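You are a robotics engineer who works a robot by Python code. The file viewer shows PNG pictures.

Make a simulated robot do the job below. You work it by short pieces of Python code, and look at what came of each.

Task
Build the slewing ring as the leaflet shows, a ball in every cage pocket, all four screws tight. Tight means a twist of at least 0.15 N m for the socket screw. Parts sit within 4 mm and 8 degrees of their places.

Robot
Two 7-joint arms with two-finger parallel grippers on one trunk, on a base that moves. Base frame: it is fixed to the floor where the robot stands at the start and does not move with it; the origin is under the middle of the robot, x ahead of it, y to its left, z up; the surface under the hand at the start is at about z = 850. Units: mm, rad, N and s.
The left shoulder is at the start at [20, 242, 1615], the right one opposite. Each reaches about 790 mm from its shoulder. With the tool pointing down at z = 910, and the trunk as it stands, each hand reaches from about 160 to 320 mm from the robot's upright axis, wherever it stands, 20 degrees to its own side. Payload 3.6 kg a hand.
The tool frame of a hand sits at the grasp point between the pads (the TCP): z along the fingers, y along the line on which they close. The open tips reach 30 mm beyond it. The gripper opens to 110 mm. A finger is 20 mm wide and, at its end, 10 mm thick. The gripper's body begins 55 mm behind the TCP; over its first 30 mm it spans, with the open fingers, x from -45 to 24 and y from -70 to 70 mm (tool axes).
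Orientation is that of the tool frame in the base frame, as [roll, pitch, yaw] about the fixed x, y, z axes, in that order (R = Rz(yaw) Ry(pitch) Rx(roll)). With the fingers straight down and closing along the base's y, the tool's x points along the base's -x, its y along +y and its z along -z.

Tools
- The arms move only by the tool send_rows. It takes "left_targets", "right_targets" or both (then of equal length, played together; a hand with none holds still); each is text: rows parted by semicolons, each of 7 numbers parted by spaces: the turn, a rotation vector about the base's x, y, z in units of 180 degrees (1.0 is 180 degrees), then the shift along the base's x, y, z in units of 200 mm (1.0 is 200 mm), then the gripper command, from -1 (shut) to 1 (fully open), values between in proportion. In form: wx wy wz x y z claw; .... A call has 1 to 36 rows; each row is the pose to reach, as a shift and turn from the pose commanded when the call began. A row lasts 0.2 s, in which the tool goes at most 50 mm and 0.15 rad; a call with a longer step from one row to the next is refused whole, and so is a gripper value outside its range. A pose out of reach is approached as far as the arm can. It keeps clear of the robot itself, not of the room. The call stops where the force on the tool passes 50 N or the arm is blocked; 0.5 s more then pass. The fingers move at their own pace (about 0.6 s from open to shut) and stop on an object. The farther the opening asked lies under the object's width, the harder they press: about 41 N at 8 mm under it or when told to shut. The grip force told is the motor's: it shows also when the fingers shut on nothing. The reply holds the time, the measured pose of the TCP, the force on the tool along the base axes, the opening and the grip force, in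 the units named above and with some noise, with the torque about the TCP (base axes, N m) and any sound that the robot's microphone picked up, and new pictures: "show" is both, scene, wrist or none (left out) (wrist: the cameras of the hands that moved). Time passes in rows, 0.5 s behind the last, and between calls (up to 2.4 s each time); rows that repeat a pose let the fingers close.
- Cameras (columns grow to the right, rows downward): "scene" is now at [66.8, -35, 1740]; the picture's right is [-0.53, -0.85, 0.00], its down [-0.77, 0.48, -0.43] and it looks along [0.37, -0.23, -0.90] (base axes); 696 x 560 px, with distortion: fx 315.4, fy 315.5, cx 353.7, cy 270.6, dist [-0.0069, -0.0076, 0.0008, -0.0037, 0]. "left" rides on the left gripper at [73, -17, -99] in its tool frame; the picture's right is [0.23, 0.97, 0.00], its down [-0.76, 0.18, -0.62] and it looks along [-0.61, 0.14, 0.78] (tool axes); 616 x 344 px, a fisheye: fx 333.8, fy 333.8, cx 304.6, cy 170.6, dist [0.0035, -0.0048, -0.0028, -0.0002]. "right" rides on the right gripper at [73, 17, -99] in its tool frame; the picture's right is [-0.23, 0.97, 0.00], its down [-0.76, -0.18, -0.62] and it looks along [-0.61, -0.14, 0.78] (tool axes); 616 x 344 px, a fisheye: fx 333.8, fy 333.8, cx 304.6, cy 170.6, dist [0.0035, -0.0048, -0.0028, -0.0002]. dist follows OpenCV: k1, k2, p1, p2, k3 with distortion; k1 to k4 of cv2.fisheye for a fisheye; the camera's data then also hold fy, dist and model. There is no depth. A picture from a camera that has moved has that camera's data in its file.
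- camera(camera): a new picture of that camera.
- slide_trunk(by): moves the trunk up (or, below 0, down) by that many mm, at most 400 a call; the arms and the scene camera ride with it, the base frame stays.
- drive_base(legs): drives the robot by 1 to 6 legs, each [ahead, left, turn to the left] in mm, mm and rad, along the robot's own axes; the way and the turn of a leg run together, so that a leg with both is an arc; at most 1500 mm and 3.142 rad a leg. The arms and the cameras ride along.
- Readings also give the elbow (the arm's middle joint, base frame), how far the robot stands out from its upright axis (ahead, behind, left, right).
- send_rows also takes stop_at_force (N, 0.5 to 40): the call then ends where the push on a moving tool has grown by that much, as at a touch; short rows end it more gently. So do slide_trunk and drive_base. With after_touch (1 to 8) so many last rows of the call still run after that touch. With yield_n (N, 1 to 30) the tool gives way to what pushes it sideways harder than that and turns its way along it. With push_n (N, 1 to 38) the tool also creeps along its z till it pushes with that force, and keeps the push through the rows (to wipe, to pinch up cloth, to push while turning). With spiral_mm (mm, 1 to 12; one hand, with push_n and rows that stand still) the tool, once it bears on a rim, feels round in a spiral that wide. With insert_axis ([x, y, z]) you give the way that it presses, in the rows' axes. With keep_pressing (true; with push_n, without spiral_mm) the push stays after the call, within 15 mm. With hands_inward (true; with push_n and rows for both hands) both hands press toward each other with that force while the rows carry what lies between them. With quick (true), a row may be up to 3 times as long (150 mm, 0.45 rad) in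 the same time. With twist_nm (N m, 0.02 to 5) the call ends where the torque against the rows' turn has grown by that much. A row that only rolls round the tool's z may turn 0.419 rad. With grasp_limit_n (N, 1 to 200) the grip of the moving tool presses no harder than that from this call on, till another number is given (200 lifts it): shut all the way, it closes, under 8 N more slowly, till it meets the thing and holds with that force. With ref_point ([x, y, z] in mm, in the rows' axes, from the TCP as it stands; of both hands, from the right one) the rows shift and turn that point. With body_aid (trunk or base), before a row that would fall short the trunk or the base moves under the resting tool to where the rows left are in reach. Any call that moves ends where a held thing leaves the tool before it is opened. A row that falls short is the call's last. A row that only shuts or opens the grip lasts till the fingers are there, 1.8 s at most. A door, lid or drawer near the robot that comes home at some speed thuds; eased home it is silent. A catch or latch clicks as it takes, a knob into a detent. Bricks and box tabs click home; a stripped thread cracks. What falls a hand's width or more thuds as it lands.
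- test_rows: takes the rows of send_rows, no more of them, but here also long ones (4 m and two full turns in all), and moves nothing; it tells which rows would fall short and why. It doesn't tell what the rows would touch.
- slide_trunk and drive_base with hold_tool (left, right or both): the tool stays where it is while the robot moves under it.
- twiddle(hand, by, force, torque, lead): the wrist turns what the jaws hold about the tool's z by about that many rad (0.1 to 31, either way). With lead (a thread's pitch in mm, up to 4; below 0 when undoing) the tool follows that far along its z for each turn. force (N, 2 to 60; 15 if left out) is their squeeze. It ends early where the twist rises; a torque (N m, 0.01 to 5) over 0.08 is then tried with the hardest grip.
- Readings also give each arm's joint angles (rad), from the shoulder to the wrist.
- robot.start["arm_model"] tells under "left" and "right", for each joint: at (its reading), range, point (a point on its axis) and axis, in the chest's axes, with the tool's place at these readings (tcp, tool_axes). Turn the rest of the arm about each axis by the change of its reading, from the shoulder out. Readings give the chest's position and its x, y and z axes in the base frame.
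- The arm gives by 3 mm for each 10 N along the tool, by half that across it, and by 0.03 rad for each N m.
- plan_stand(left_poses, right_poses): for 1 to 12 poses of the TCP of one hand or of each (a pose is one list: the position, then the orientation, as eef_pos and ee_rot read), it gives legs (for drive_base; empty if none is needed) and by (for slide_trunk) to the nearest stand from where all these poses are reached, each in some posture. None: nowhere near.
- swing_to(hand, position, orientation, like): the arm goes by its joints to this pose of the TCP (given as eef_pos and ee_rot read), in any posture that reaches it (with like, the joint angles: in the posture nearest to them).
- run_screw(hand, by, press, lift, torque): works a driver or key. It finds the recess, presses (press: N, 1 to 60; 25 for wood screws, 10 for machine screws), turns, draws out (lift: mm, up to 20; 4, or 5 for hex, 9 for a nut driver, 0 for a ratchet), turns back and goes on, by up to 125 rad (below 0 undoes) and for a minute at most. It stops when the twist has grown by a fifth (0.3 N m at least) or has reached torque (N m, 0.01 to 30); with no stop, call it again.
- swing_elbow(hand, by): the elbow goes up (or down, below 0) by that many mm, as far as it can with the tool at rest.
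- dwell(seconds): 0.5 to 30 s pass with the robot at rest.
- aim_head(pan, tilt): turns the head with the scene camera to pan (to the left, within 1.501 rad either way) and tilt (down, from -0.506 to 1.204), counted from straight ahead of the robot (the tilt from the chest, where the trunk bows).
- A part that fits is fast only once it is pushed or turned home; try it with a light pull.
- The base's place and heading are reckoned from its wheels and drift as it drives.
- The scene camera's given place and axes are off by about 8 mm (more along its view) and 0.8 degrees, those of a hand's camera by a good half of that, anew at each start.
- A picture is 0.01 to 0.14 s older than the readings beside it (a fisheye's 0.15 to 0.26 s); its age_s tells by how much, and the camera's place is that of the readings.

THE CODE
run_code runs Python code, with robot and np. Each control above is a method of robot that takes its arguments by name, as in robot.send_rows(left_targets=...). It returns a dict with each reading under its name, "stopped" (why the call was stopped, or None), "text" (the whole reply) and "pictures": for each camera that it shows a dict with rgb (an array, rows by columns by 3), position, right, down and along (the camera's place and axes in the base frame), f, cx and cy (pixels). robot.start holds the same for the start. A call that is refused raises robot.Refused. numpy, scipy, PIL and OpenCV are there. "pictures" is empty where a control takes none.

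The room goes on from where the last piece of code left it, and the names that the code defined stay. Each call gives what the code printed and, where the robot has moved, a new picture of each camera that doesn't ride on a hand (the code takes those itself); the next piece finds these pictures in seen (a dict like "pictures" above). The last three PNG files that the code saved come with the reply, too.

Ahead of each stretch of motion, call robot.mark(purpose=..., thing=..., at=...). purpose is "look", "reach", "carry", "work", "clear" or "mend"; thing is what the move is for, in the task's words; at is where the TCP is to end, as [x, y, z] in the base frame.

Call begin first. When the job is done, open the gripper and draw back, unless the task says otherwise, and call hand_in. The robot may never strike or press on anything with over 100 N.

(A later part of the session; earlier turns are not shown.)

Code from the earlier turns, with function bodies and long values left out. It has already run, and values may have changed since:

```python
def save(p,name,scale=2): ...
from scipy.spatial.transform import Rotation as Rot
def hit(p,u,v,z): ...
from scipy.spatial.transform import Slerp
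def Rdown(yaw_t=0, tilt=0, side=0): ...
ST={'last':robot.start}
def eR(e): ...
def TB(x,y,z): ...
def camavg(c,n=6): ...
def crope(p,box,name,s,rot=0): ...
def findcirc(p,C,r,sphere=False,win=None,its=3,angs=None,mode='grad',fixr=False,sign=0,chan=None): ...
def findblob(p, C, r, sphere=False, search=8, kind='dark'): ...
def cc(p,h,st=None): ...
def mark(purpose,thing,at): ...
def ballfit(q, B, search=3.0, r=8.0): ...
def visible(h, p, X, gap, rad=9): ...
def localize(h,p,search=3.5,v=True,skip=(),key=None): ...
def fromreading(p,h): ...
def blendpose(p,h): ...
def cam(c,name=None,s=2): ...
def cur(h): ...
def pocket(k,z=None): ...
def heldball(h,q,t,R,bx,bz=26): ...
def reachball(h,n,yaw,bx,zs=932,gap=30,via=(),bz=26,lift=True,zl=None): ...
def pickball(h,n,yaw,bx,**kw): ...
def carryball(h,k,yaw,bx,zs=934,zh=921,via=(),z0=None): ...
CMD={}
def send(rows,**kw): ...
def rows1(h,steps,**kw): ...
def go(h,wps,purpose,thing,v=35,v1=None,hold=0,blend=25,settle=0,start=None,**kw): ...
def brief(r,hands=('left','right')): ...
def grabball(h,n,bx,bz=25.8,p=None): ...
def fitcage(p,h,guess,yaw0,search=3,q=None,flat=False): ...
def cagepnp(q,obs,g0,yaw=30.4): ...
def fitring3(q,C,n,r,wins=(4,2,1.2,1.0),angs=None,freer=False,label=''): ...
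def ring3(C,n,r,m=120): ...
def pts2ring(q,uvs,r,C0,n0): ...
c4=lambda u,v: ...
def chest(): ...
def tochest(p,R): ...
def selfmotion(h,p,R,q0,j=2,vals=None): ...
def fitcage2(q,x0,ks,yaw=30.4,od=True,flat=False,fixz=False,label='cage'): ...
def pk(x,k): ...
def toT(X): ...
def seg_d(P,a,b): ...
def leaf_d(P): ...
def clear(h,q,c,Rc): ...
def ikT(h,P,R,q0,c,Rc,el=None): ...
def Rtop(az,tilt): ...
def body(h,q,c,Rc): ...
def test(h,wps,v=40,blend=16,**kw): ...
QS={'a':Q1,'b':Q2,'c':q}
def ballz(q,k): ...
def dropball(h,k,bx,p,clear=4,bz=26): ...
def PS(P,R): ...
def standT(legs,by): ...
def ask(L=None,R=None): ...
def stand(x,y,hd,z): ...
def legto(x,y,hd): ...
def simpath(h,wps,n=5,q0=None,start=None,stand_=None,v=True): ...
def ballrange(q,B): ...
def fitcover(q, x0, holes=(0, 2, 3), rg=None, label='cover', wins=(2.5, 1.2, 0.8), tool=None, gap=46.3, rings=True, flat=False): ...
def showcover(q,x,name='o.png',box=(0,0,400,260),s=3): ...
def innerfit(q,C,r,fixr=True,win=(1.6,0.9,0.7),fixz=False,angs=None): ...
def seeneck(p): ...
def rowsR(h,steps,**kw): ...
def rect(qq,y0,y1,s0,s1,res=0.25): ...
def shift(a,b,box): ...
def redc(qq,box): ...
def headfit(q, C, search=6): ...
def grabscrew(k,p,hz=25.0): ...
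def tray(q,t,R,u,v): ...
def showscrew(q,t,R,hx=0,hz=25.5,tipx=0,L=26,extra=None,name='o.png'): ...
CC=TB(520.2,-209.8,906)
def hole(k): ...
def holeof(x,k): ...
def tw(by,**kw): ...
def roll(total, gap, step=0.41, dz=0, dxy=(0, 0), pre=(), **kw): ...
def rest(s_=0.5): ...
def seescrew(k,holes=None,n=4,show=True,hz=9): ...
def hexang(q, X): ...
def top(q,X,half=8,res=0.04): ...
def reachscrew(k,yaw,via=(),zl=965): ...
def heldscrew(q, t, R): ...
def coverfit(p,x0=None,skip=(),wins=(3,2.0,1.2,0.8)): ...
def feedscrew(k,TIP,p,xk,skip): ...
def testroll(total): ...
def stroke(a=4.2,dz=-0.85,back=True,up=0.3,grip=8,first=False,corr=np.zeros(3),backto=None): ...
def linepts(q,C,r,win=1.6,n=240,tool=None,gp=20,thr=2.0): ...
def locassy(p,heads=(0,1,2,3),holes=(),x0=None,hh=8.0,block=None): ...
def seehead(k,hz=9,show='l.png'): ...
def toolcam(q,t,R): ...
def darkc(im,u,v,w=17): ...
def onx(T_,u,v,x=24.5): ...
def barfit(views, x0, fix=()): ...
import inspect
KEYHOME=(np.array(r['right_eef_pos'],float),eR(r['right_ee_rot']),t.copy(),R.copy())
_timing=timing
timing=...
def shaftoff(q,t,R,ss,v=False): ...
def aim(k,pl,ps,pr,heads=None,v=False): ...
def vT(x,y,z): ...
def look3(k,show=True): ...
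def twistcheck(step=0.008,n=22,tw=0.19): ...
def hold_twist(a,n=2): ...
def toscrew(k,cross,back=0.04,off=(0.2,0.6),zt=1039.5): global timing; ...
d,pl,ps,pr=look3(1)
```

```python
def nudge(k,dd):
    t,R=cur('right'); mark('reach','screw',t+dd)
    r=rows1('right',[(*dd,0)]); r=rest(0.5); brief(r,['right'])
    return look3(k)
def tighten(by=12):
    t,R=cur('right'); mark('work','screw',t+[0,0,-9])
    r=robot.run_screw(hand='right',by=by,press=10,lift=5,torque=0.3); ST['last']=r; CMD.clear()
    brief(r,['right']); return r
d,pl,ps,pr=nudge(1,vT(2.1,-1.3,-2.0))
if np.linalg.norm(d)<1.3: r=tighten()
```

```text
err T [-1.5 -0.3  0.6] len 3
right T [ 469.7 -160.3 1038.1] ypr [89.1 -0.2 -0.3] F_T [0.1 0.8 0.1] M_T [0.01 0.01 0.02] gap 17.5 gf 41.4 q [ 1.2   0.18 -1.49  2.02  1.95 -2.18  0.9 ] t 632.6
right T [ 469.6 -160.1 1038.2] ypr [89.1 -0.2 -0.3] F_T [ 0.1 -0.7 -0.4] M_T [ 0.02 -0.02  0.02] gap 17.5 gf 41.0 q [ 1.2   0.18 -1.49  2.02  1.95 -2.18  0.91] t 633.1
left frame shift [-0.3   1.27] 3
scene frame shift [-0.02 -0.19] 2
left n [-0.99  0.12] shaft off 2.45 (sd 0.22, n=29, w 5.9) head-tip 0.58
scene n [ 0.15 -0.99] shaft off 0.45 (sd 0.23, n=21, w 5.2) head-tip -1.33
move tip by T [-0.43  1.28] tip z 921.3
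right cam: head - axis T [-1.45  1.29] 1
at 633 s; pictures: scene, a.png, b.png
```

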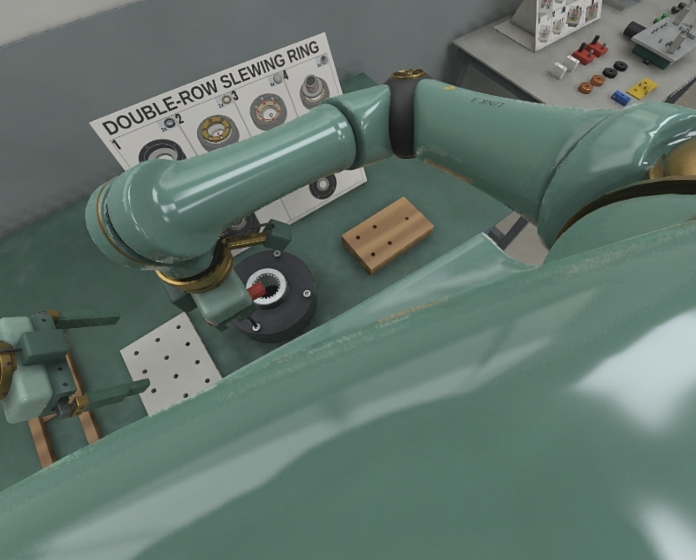

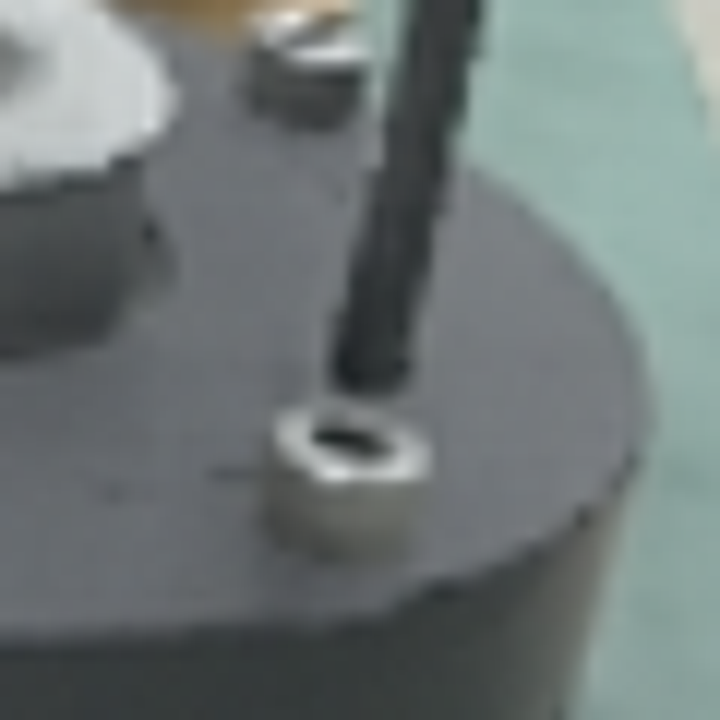

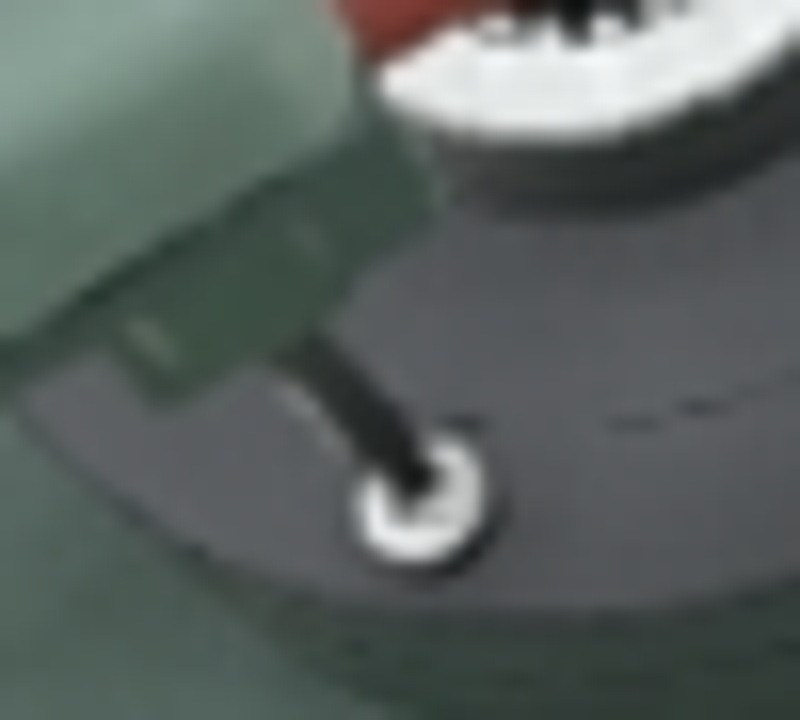

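```python
r=tighten()
d,pl,ps,pr=look3(1)
```

```text
right T [ 469.3 -159.2 1029.4] ypr [70.5 -0.2 -0.1] F_T [-0.3  0.8  0.2] M_T [0.08 0.05 0.  ] gap 17.5 gf 41.2 q [ 1.52  0.16 -1.79  2.01  1.88 -1.67  1.07] t 666.5
   !! ['turned: 0.087', 'stopped: the twist has grown']
left frame shift [-0.14  0.41] 3
scene frame shift [-2.21 -0.88] 2
left n [-0.99  0.12] shaft off 0.85 (sd 0.20, n=29, w 5.9) head-tip 1.04
scene n [ 0.15 -0.99] shaft off 0.47 (sd 0.14, n=22, w 5.6) head-tip 0.07
move tip by T [-1.07 -0.24] tip z 912.3
at 667 s; pictures: scene, a.png, b.png
```

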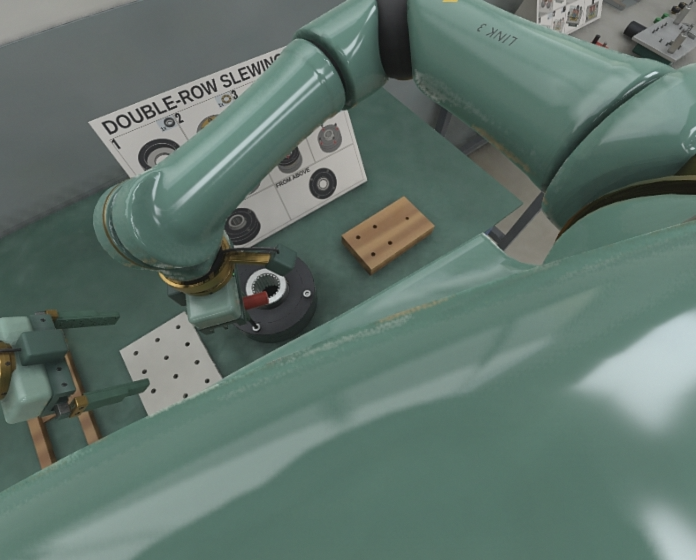

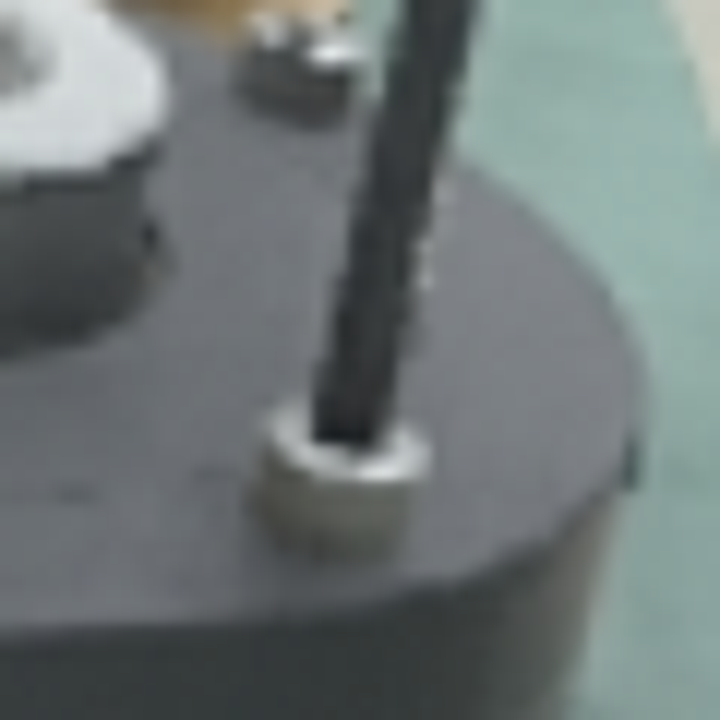

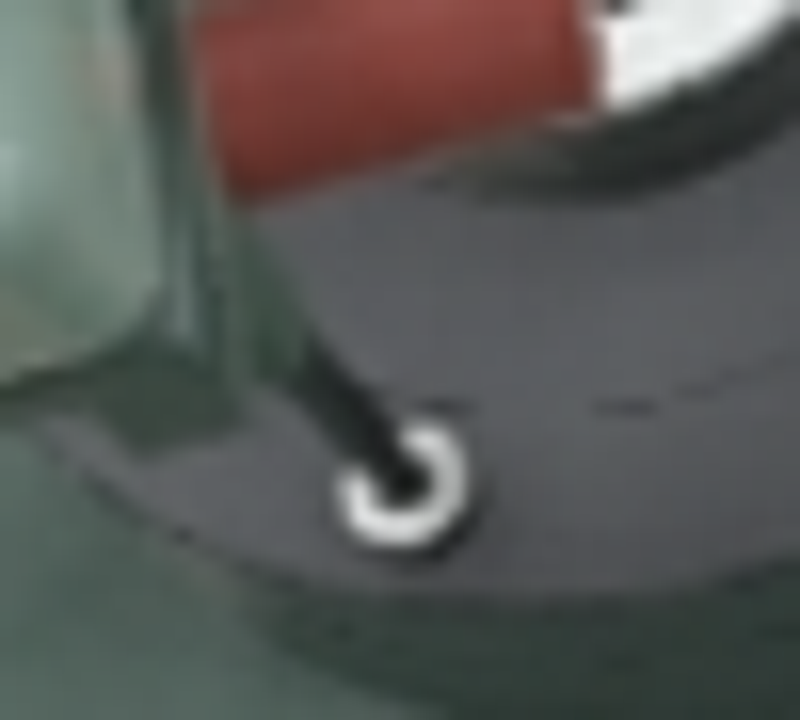

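```python
def twistcheck(step=0.009,n=26,tw=0.28,deep=1.5):
    t,R=cur('right'); A=R[:,2]; y0=eR(ST['last']['right_ee_rot']); mark('work','screw',t)
    r=rowsR('right',[(A*step*(i+1),A*deep*min(1,(i+1)/3),0) for i in range(n)],twist_nm=tw); CMD.clear()
    print('turned %.3f'%(Rot.from_matrix(eR(r['right_ee_rot'])@y0.T).as_rotvec()@A),'twist about the key %.3f'%(-np.array(r['right_moment'])@A))
    return r
r=twistcheck()
```

```text
right T [ 469.2 -159.  1029.4] ypr [64.2 -0.1  0. ] F_T [-1.   0.3  1.1] M_T [-0.05  0.01  0.11] gap 17.5 gf 40.9 q [ 1.54  0.16 -1.81  2.01  1.88 -1.65  1.17] t 670.1
   !! ['stopped in row 16 (right hand): the torque grew by the amount asked; the commanded pose is now the measured one']
turned 0.110 twist about the key 0.110
at 670 s; pictures: scene
```

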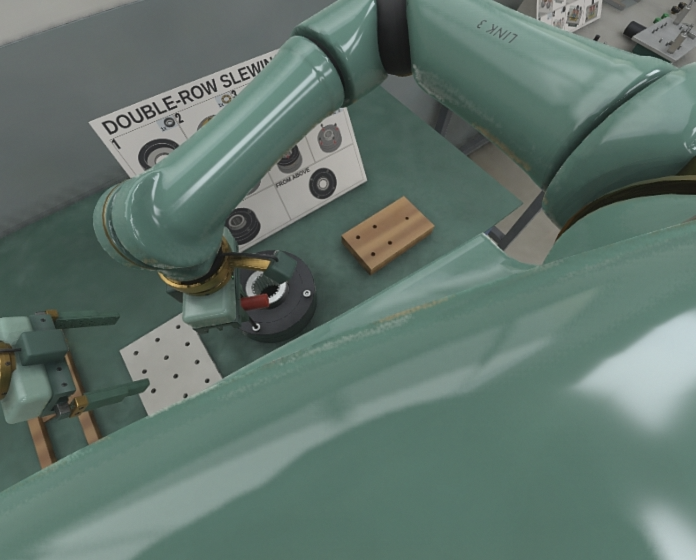

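```python
r=hold_twist(0.014)
```

```text
err T [-1.3  0.2  0.4] len 0
right T [ 468.8 -158.9 1029.4] ypr [63.9 -0.1 -0.2] F_T [-0.6  0.8  1.9] M_T [ 0.1  -0.07  0.21] gap 17.5 gf 40.8 q [ 1.54  0.16 -1.81  2.01  1.87 -1.65  1.19] t 670.7
turned 0.005 twist [0.21]
at 671 s; pictures: scene
```

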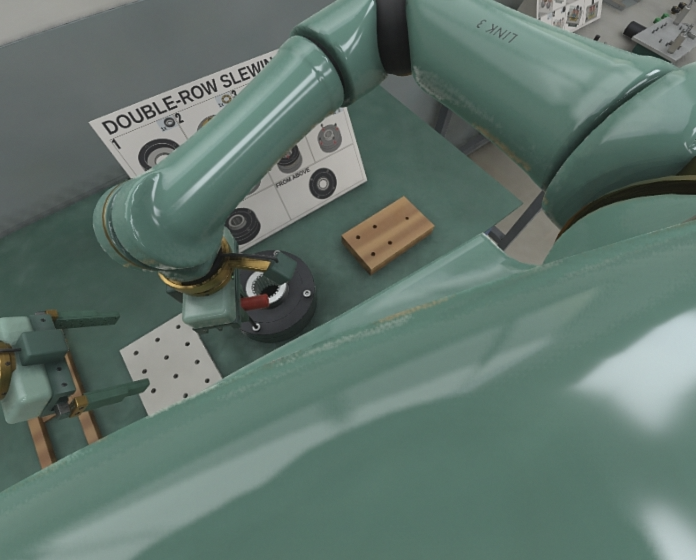

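```python
r=toscrew(0,False,off=(0.4,0.3))
d,pl,ps,pr=look3(0)
```

```text
err T [ 0.8  0.7 -0.2] len 102
   settled err T [0.8 0.6 0. ]
right T [ 571.9 -157.5 1039.5] ypr [89.1  0.1  0. ] F_T [ 0.3 -0.5  0. ] M_T [-0.03  0.01  0.  ] gap 17.5 gf 40.9 q [ 1.49  0.14 -1.68  1.64  1.97 -1.75  0.42] t 673.8
left frame shift [-0.2   1.25] 3
scene frame shift [ 0.03 -0.21] 3
left n [-0.97 -0.23] shaft off 2.75 (sd 0.23, n=29, w 5.9) head-tip 0.23
scene n [ 0.11 -0.99] shaft off 0.42 (sd 0.10, n=24, w 5.8) head-tip 0.16
move tip by T [-0.19 -0.18] tip z 921.9
right cam: head - axis T [-1.65  0.77] 1
at 674 s; pictures: scene, a.png, b.png
```

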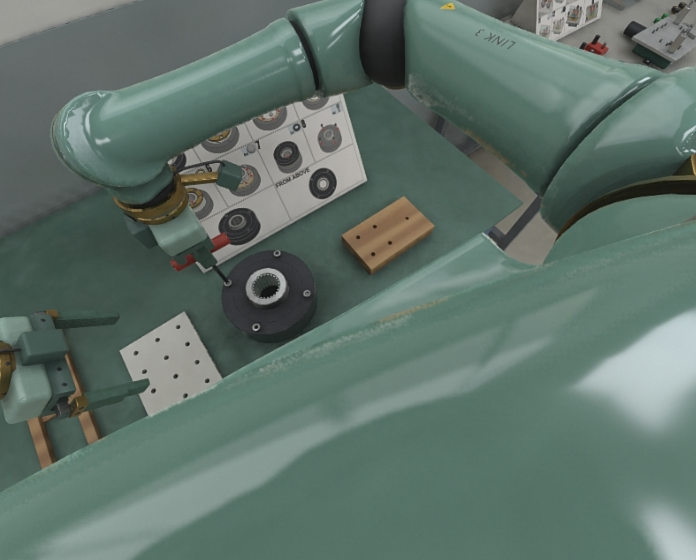

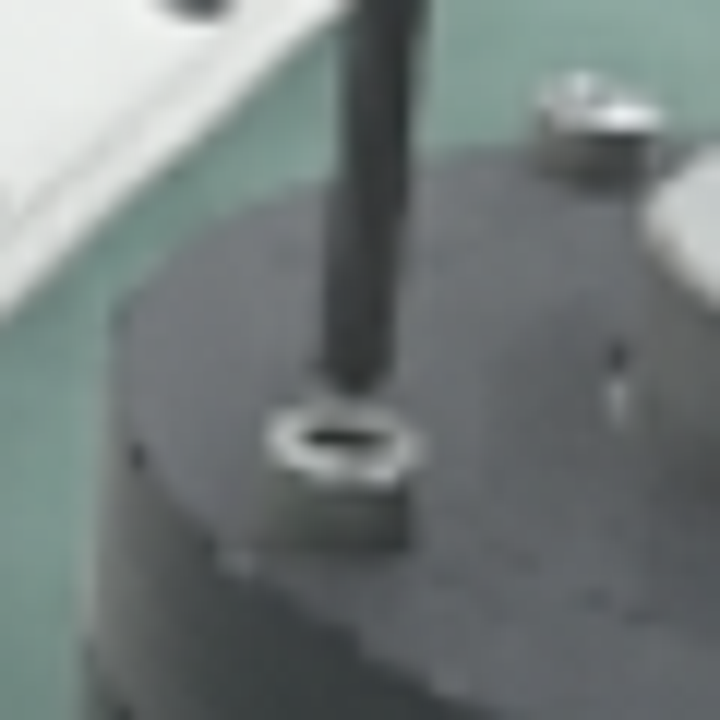

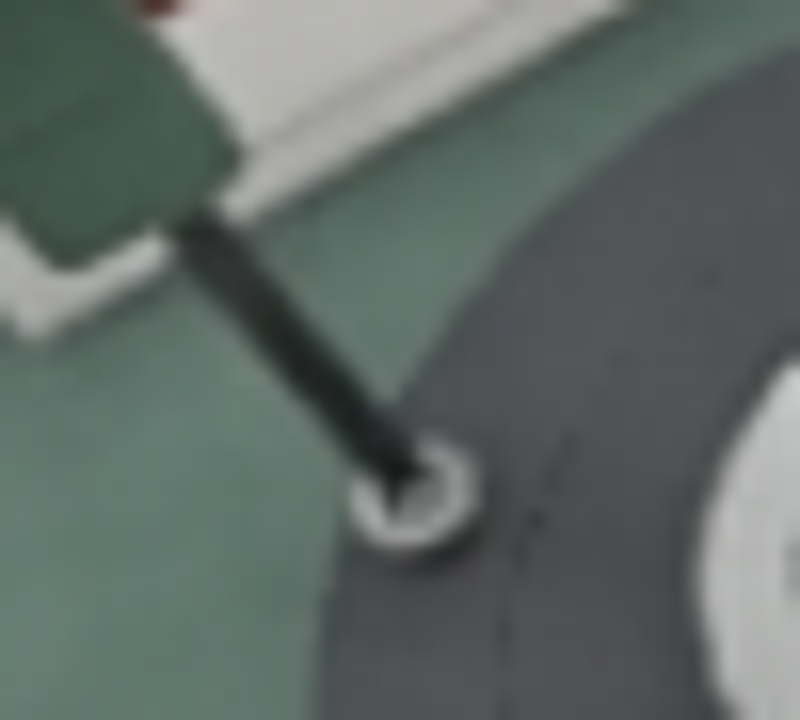

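```python
r=tighten()
d,pl,ps,pr=look3(0)
```

```text
right T [ 570.6 -158.3 1027.9] ypr [37.   0.1 -0.5] F_T [-0.6  1.1  1. ] M_T [-0.03  0.04  0.02] gap 17.5 gf 41.2 q [ 1.58  0.12 -1.81  1.64  1.97 -1.6   1.28] t 692.1
   !! ['turned: 0.07', 'stopped: the twist has grown']
left frame shift [0.1  0.65] 2
scene frame shift [-0.17 -0.19] 3
left n [-0.97 -0.22] shaft off 0.80 (sd 0.22, n=29, w 5.6) head-tip 0.20
scene n [ 0.12 -0.99] shaft off -0.65 (sd 0.16, n=24, w 5.8) head-tip -0.00
move tip by T [-0.2  -0.02] tip z 911.5
at 692 s; pictures: scene, a.png, b.png
```

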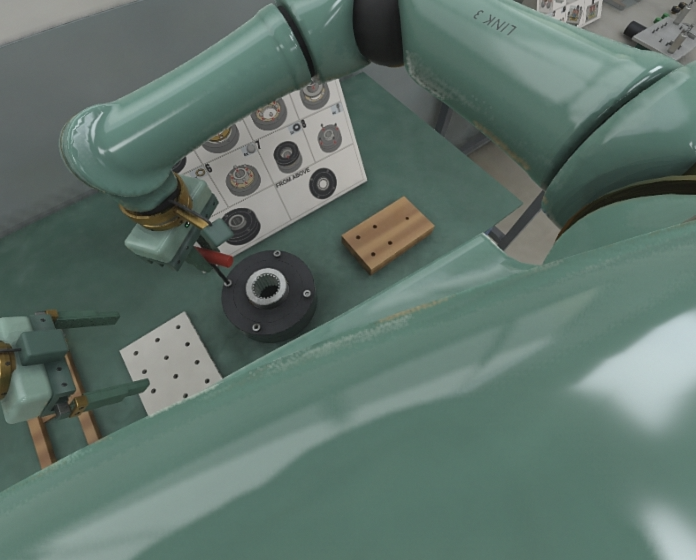

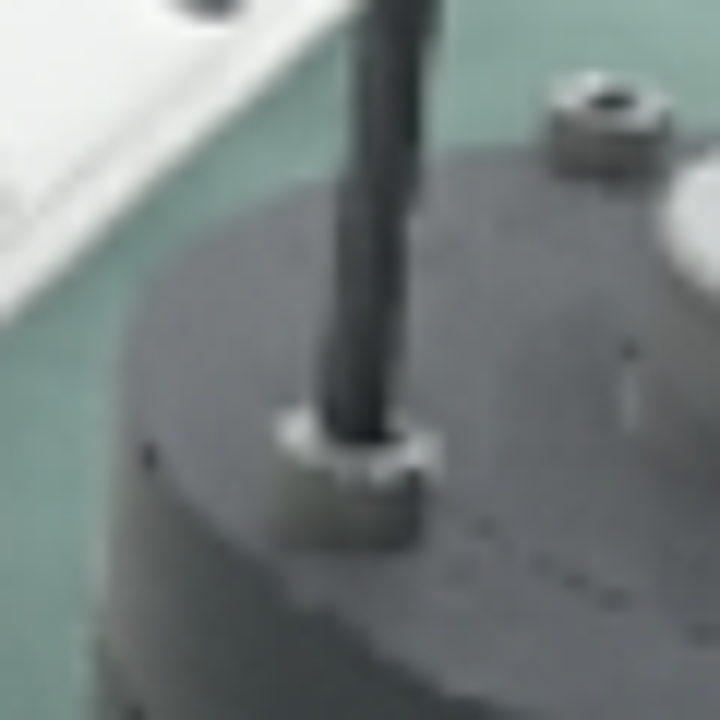

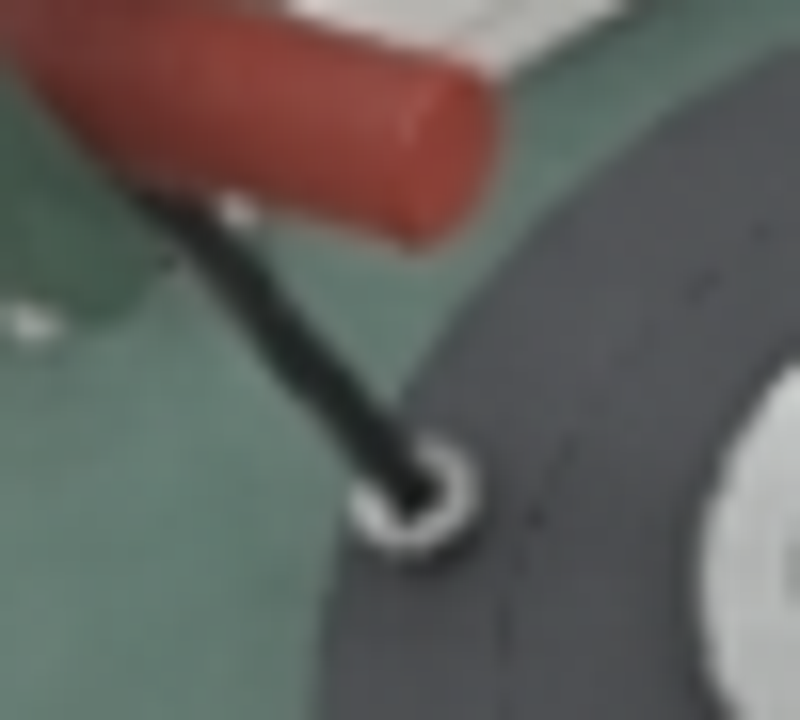

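```python
r=twistcheck(deep=1.0)
if r['stopped']: r=hold_twist(0.017)
```

```text
right T [ 570.5 -158.3 1027.8] ypr [30.6  0.2 -0.7] F_T [-1.3 -0.9  1.3] M_T [0.   0.02 0.2 ] gap 17.5 gf 40.7 q [ 1.59  0.12 -1.83  1.64  1.97 -1.58  1.39] t 695.7
   !! ['stopped in row 16 (right hand): the torque grew by the amount asked; the commanded pose is now the measured one']
turned 0.112 twist about the key 0.200
   err T [ 0.  -0.4 -0.2] len 0
right T [ 570.3 -158.2 1027.8] ypr [30.1  0.  -0.7] F_T [-0.7 -0.5  0.7] M_T [ 0.01 -0.06  0.36] gap 17.5 gf 41.4 q [ 1.59  0.11 -1.83  1.64  1.97 -1.58  1.4 ] t 696.3
turned 0.008 twist [0.359]
at 696 s; pictures: scene
```

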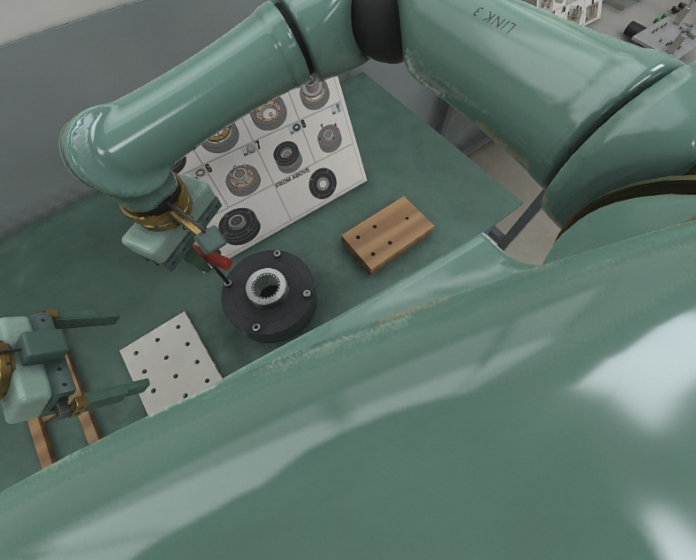

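```python
r=toscrew(2,True,back=0.05,off=(1.5,0.6))
d,pl,ps,pr=look3(2)
```

```text
err T [ 0.  -3.   1.6] len 143
   settled err T [ 0.1 -2.9  1.9]
right T [ 471.3 -263.5 1041.4] ypr [89.1 -0.1  0.3] F_T [-0.1  1.   0.4] M_T [-0.01 -0.    0.  ] gap 17.5 gf 40.5 q [ 1.53  0.52 -1.77  2.24  1.88 -1.71  0.62] t 700.4
left frame shift [-0.43  1.31] 3
scene frame shift [ 0.15 -0.01] 2
left n [-1.    0.08] shaft off 2.25 (sd 0.17, n=29, w 5.6) head-tip 1.49
scene n [-0.31 -0.95] shaft off -0.15 (sd 0.20, n=24, w 5.3) head-tip -1.95
move tip by T [-1.3   2.47] tip z 923.4
right cam: head - axis T [-1.98  2.69] 2
at 700 s; pictures: scene, a.png, b.png
```

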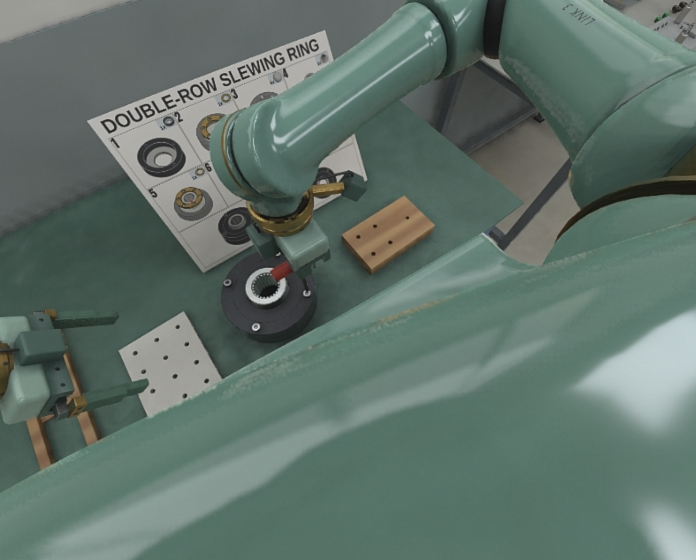

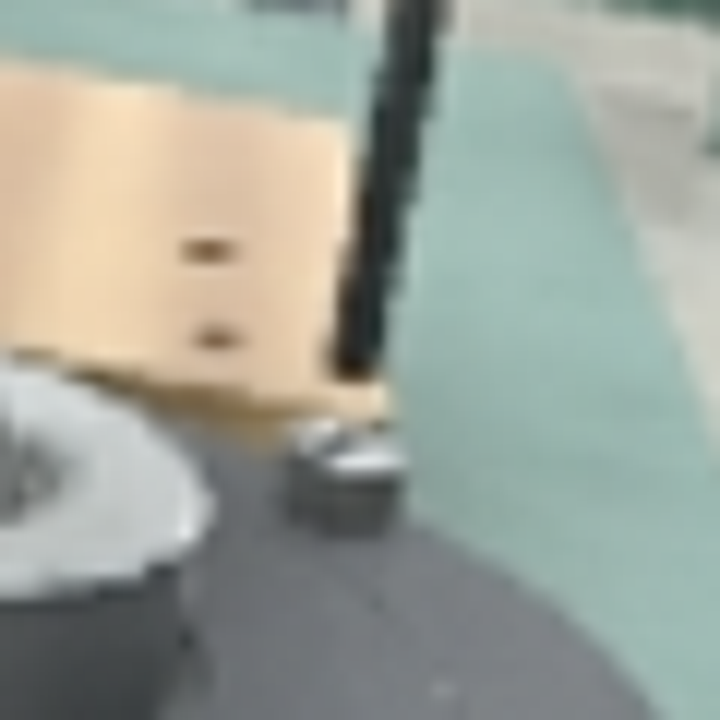

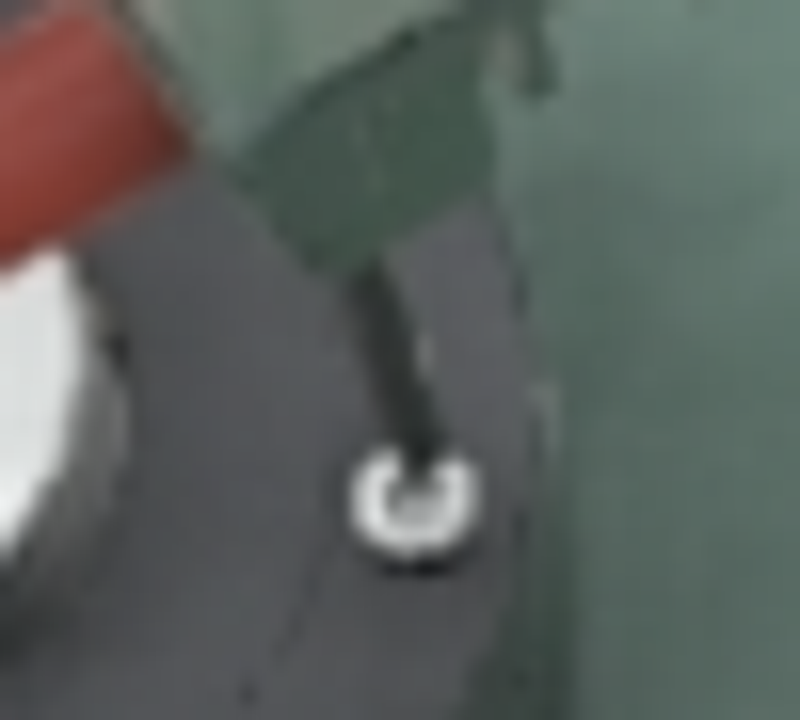

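```python
d,pl,ps,pr=nudge(2,vT(-1.0,1.6,-3.0))
if np.linalg.norm(d)<1.5:
    r=tighten(); d,pl,ps,pr=look3(2)
```

```text
err T [ 0.2 -1.8  0. ] len 4
right T [ 470.4 -260.7 1036.5] ypr [89.1 -0.1  0.3] F_T [-0.2 -0.3  0. ] M_T [ 0.03 -0.02  0.01] gap 17.5 gf 41.1 q [ 1.53  0.51 -1.78  2.23  1.87 -1.71  0.63] t 701.1
right T [ 470.4 -260.5 1036.5] ypr [89.1 -0.1  0.3] F_T [ 0.8 -0.  -0.8] M_T [ 0.02 -0.   -0.02] gap 17.5 gf 40.8 q [ 1.53  0.51 -1.78  2.23  1.87 -1.71  0.62] t 701.6
left frame shift [-0.23  1.61] 2
scene frame shift [ 0.06 -0.03] 2
left n [-1.    0.08] shaft off 2.30 (sd 0.19, n=29, w 5.6) head-tip -0.01
scene n [-0.3  -0.95] shaft off -0.13 (sd 0.15, n=24, w 5.6) head-tip 0.73
move tip by T [-0.05 -0.75] tip z 919.4
right cam: head - axis T [-1.64 -0.91] 2
right T [ 470.4 -262.6 1029.1] ypr [8.5 0.3 0.8] F_T [-0.3  0.8  0.8] M_T [ 0.06  0.06 -0.01] gap 17.5 gf 40.4 q [ 1.64  0.49 -1.93  2.23  1.8  -1.51  1.97] t 730.3
   !! ['turned: 1.606', 'stopped: the twist has grown']
left frame shift [-0.18  0.37] 2
scene frame shift [0.14 0.16] 3
left n [-1.    0.09] shaft off 0.65 (sd 0.14, n=29, w 6.1) head-tip 0.21
scene n [-0.33 -0.94] shaft off -0.08 (sd 0.14, n=24, w 4.8) head-tip -0.62
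move tip by T [-0.15  0.71] tip z 911.8
right cam: head - axis T [-0.75  0.6 ] 2
at 730 s; pictures: scene, a.png, b.png
```

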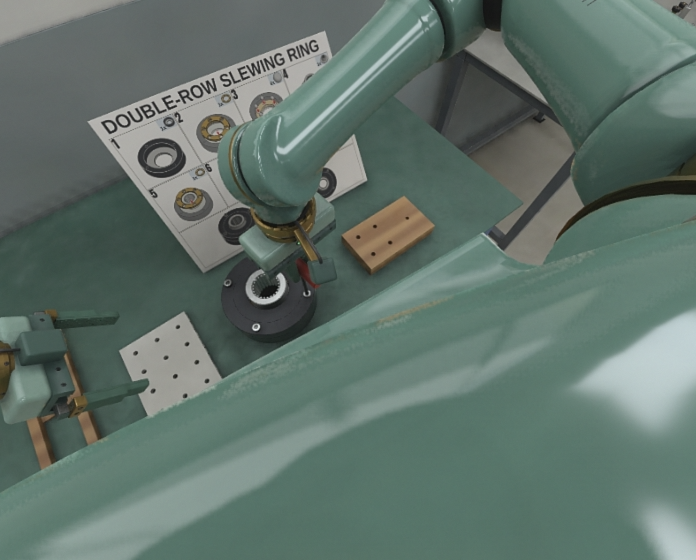

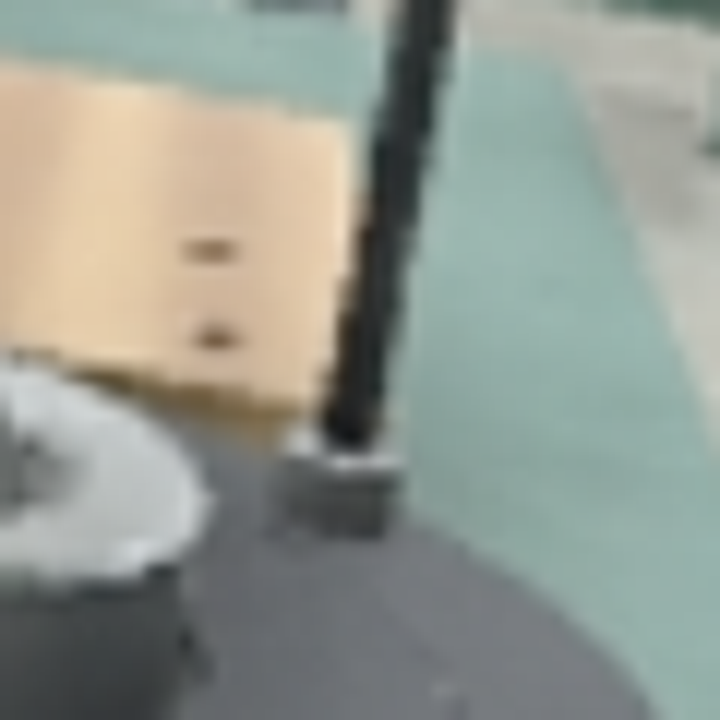

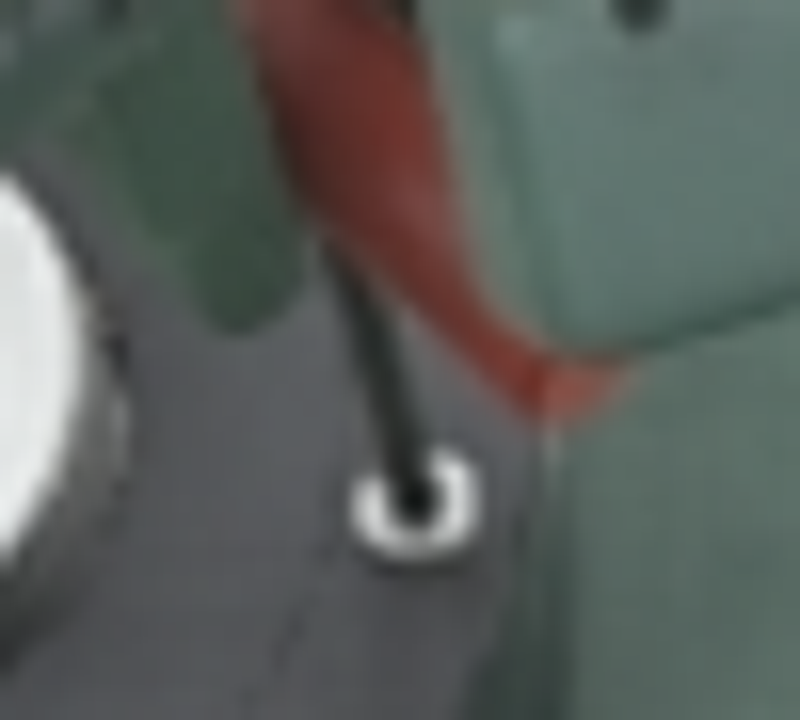

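```python
r=twistcheck(deep=1.0)
if r['stopped'] and r['right_moment'][2]<0.2: r=hold_twist(0.016)
```

```text
right T [ 470.7 -261.9 1029.1] ypr [6.1 0.4 0.5] F_T [-1.2  0.3  0.8] M_T [-0.03 -0.    0.16] gap 17.5 gf 40.9 q [ 1.65  0.48 -1.94  2.22  1.81 -1.51  2.01] t 732.3
   !! ['stopped in row 7 (right hand): the torque grew by the amount asked; the commanded pose is now the measured one']
turned 0.042 twist about the key 0.160
   err T [1.5 0.6 0.5] len 0
right T [ 472.  -260.8 1029.1] ypr [5.8 0.3 0.5] F_T [-1.4 -0.1  0.8] M_T [-0.08 -0.03  0.33] gap 17.5 gf 40.7 q [ 1.65  0.48 -1.94  2.22  1.81 -1.51  2.02] t 732.9
turned 0.005 twist [0.33]
at 733 s; pictures: scene
```

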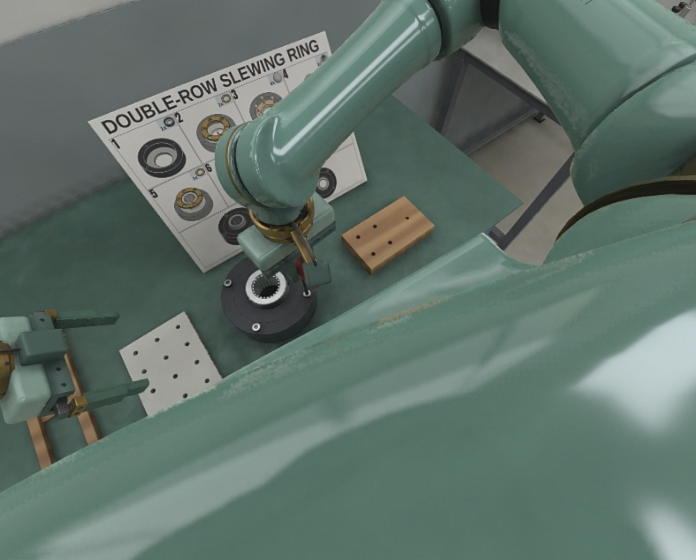

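```python
pl=camavg('left',8); ps=camavg('scene',8); QS['blk_l']=pl; QS['blk_s']=ps
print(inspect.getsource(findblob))
crope(ps,(335,190,440,280),'a.png',9); crope(pl,(220,152,295,200),'b.png',12,180)
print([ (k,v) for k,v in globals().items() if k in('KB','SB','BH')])
```

```text
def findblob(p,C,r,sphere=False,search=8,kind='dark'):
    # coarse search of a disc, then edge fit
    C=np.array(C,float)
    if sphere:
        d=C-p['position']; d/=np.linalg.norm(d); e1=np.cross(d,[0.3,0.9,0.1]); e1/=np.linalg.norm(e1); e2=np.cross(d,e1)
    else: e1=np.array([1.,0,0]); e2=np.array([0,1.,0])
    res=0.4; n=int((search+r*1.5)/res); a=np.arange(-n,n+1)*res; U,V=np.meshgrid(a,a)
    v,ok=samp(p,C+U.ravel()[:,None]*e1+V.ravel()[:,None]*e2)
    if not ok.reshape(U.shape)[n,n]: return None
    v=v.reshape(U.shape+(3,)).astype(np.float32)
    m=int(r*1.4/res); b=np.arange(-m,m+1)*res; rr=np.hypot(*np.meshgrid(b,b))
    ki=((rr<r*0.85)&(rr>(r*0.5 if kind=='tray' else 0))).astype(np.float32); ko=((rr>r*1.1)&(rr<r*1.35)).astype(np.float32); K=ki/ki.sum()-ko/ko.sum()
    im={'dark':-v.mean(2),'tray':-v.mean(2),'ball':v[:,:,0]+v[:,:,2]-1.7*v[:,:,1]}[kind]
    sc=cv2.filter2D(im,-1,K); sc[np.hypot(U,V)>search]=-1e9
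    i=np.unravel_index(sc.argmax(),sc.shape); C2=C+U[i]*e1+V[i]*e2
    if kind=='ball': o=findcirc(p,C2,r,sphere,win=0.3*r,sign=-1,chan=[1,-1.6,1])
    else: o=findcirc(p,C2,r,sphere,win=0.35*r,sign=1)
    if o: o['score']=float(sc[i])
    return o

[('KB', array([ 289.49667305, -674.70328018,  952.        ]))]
at 733 s; pictures: a.png, b.png
```

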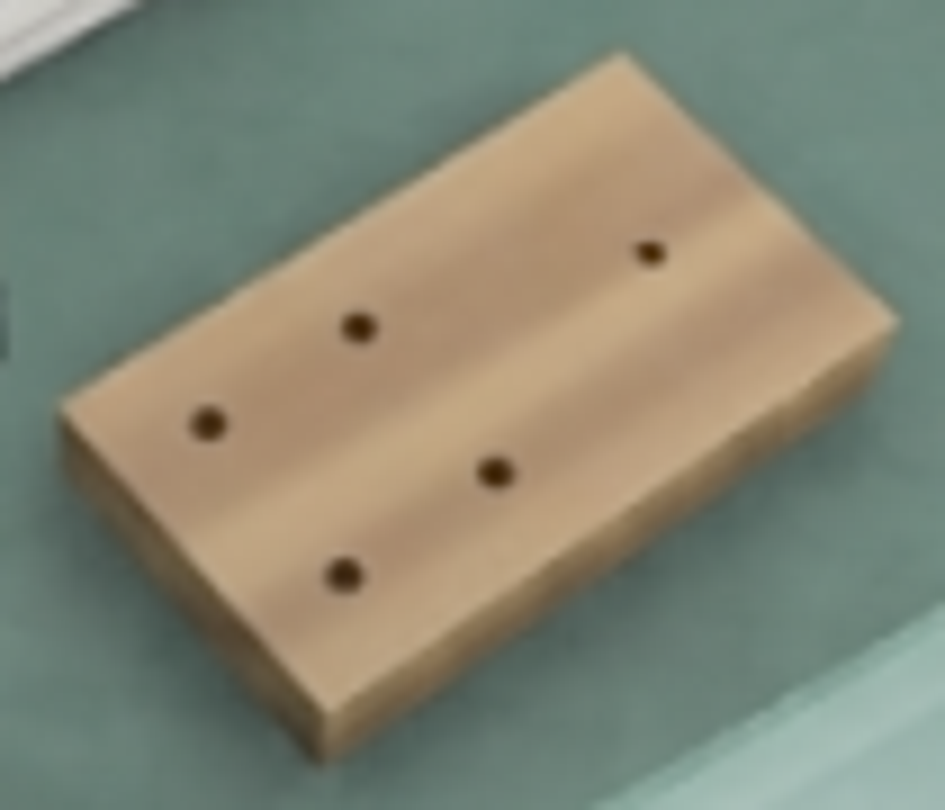

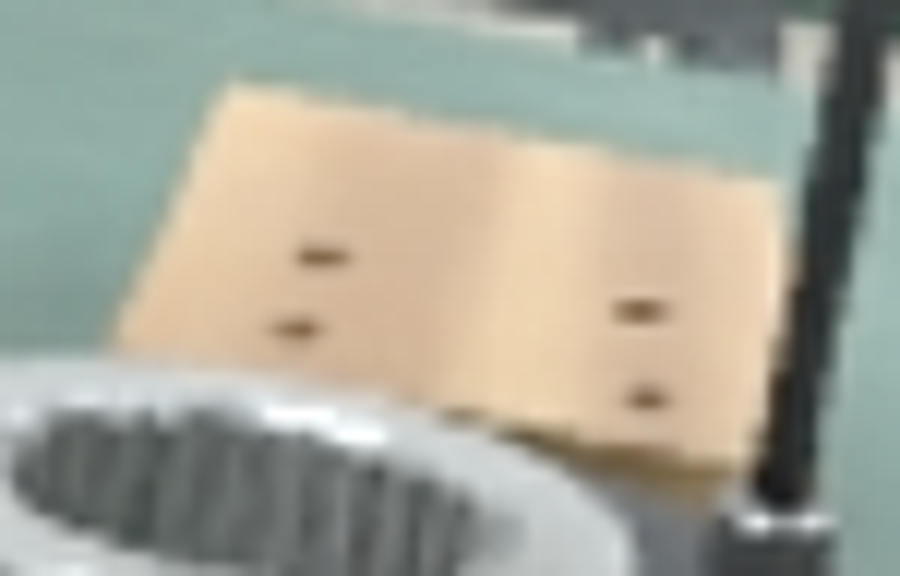

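```python
qh=cc(QS['keyhome'],'right'); BHo=[]
for uv in ((421.5,17.5),(490,11),(427.5,94),(490,84.5)):
    o=findblob(qh,hit(qh,*uv,877.5),4.3,search=3); BHo.append(o['C']); print(np.round(toT(o['C']),2),'r %.2f'%o['r'])
qs=cc(ps,'scene'); o=findblob(qs,hit(qs,335+650/9-.5,190+253/9-.5,877.5),3.8,search=3); print('key hole',np.round(toT(o['C']),2),'r %.2f'%o['r']); KH_s=o['C']
BHs=[findblob(qs,x,4.3,search=4)['C'] for x in BHo]; print([np.round(toT(x)[:2],2).tolist() for x in BHs])
KH=KH_s+np.mean(np.array(BHo)-np.array(BHs),0); print('key hole in right-cam frame',np.round(toT(KH),2),'home axis at top',np.round(toT(KEYHOME[2]+KEYHOME[3][:,2]*90),2))
t,R=cur('right'); A=R[:,2]; Rb=Rot.from_rotvec(-A*0.04).as_matrix()@R; Hm=KEYHOME[2]; Rm=KEYHOME[3]
wps=[(t-A*0.6,Rb,-1),(t-A*18,Rb,-1),(np.array(TB(475,-292,1052)),Rb,-1),(np.array(TB(500,-512,1024)),Rm,-1),(np.r_[Hm[:2],1010],Rm,-1),(np.r_[Hm[:2],1000.5],Rm,-1)]
def timing(Ltot,v,v0=None,v1=None,acc=None): return _timing(Ltot,v,v0=6,v1=4,acc=7)
try: r=go('right',wps,'carry','hex key',v=40,blend=7,settle=0.5)
finally: timing=_timing
pl=camavg('left',8); ps=camavg('scene',8); pr=camavg('right',4); save(pr,'r.png',2); crope(ps,(375,170,440,240),'a.png',12); save(pl,'l.png',2)
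```

```text
[ 478.   -464.14  877.5 ] r 4.60
[ 477.66 -418.76  877.5 ] r 4.60
[ 528.23 -463.71  877.5 ] r 4.53
[ 527.96 -418.33  877.5 ] r 4.53
key hole [ 502.54 -535.02  877.5 ] r 3.48
[[477.56, -465.28], [476.99, -420.33], [527.23, -464.74], [526.87, -419.61]]
key hole in right-cam frame [ 503.34 -533.76  877.5 ] home axis at top [ 502.27 -535.23  877.49]
   err T [ 0.4 -3.9 -1.2] len 278
   settled err T [ 0.4 -3.9 -1. ]
right T [ 503.  -539.3  999.5] ypr [-0.5  0.3  0.4] F_T [-0.6  0.1 -0.5] M_T [-0.02  0.02 -0.04] gap 17.5 gf 41.0 q [ 1.6   1.29 -1.96  2.05  1.78 -1.43  1.13] t 736.6
at 737 s; pictures: scene, r.png, a.png, l.png
```

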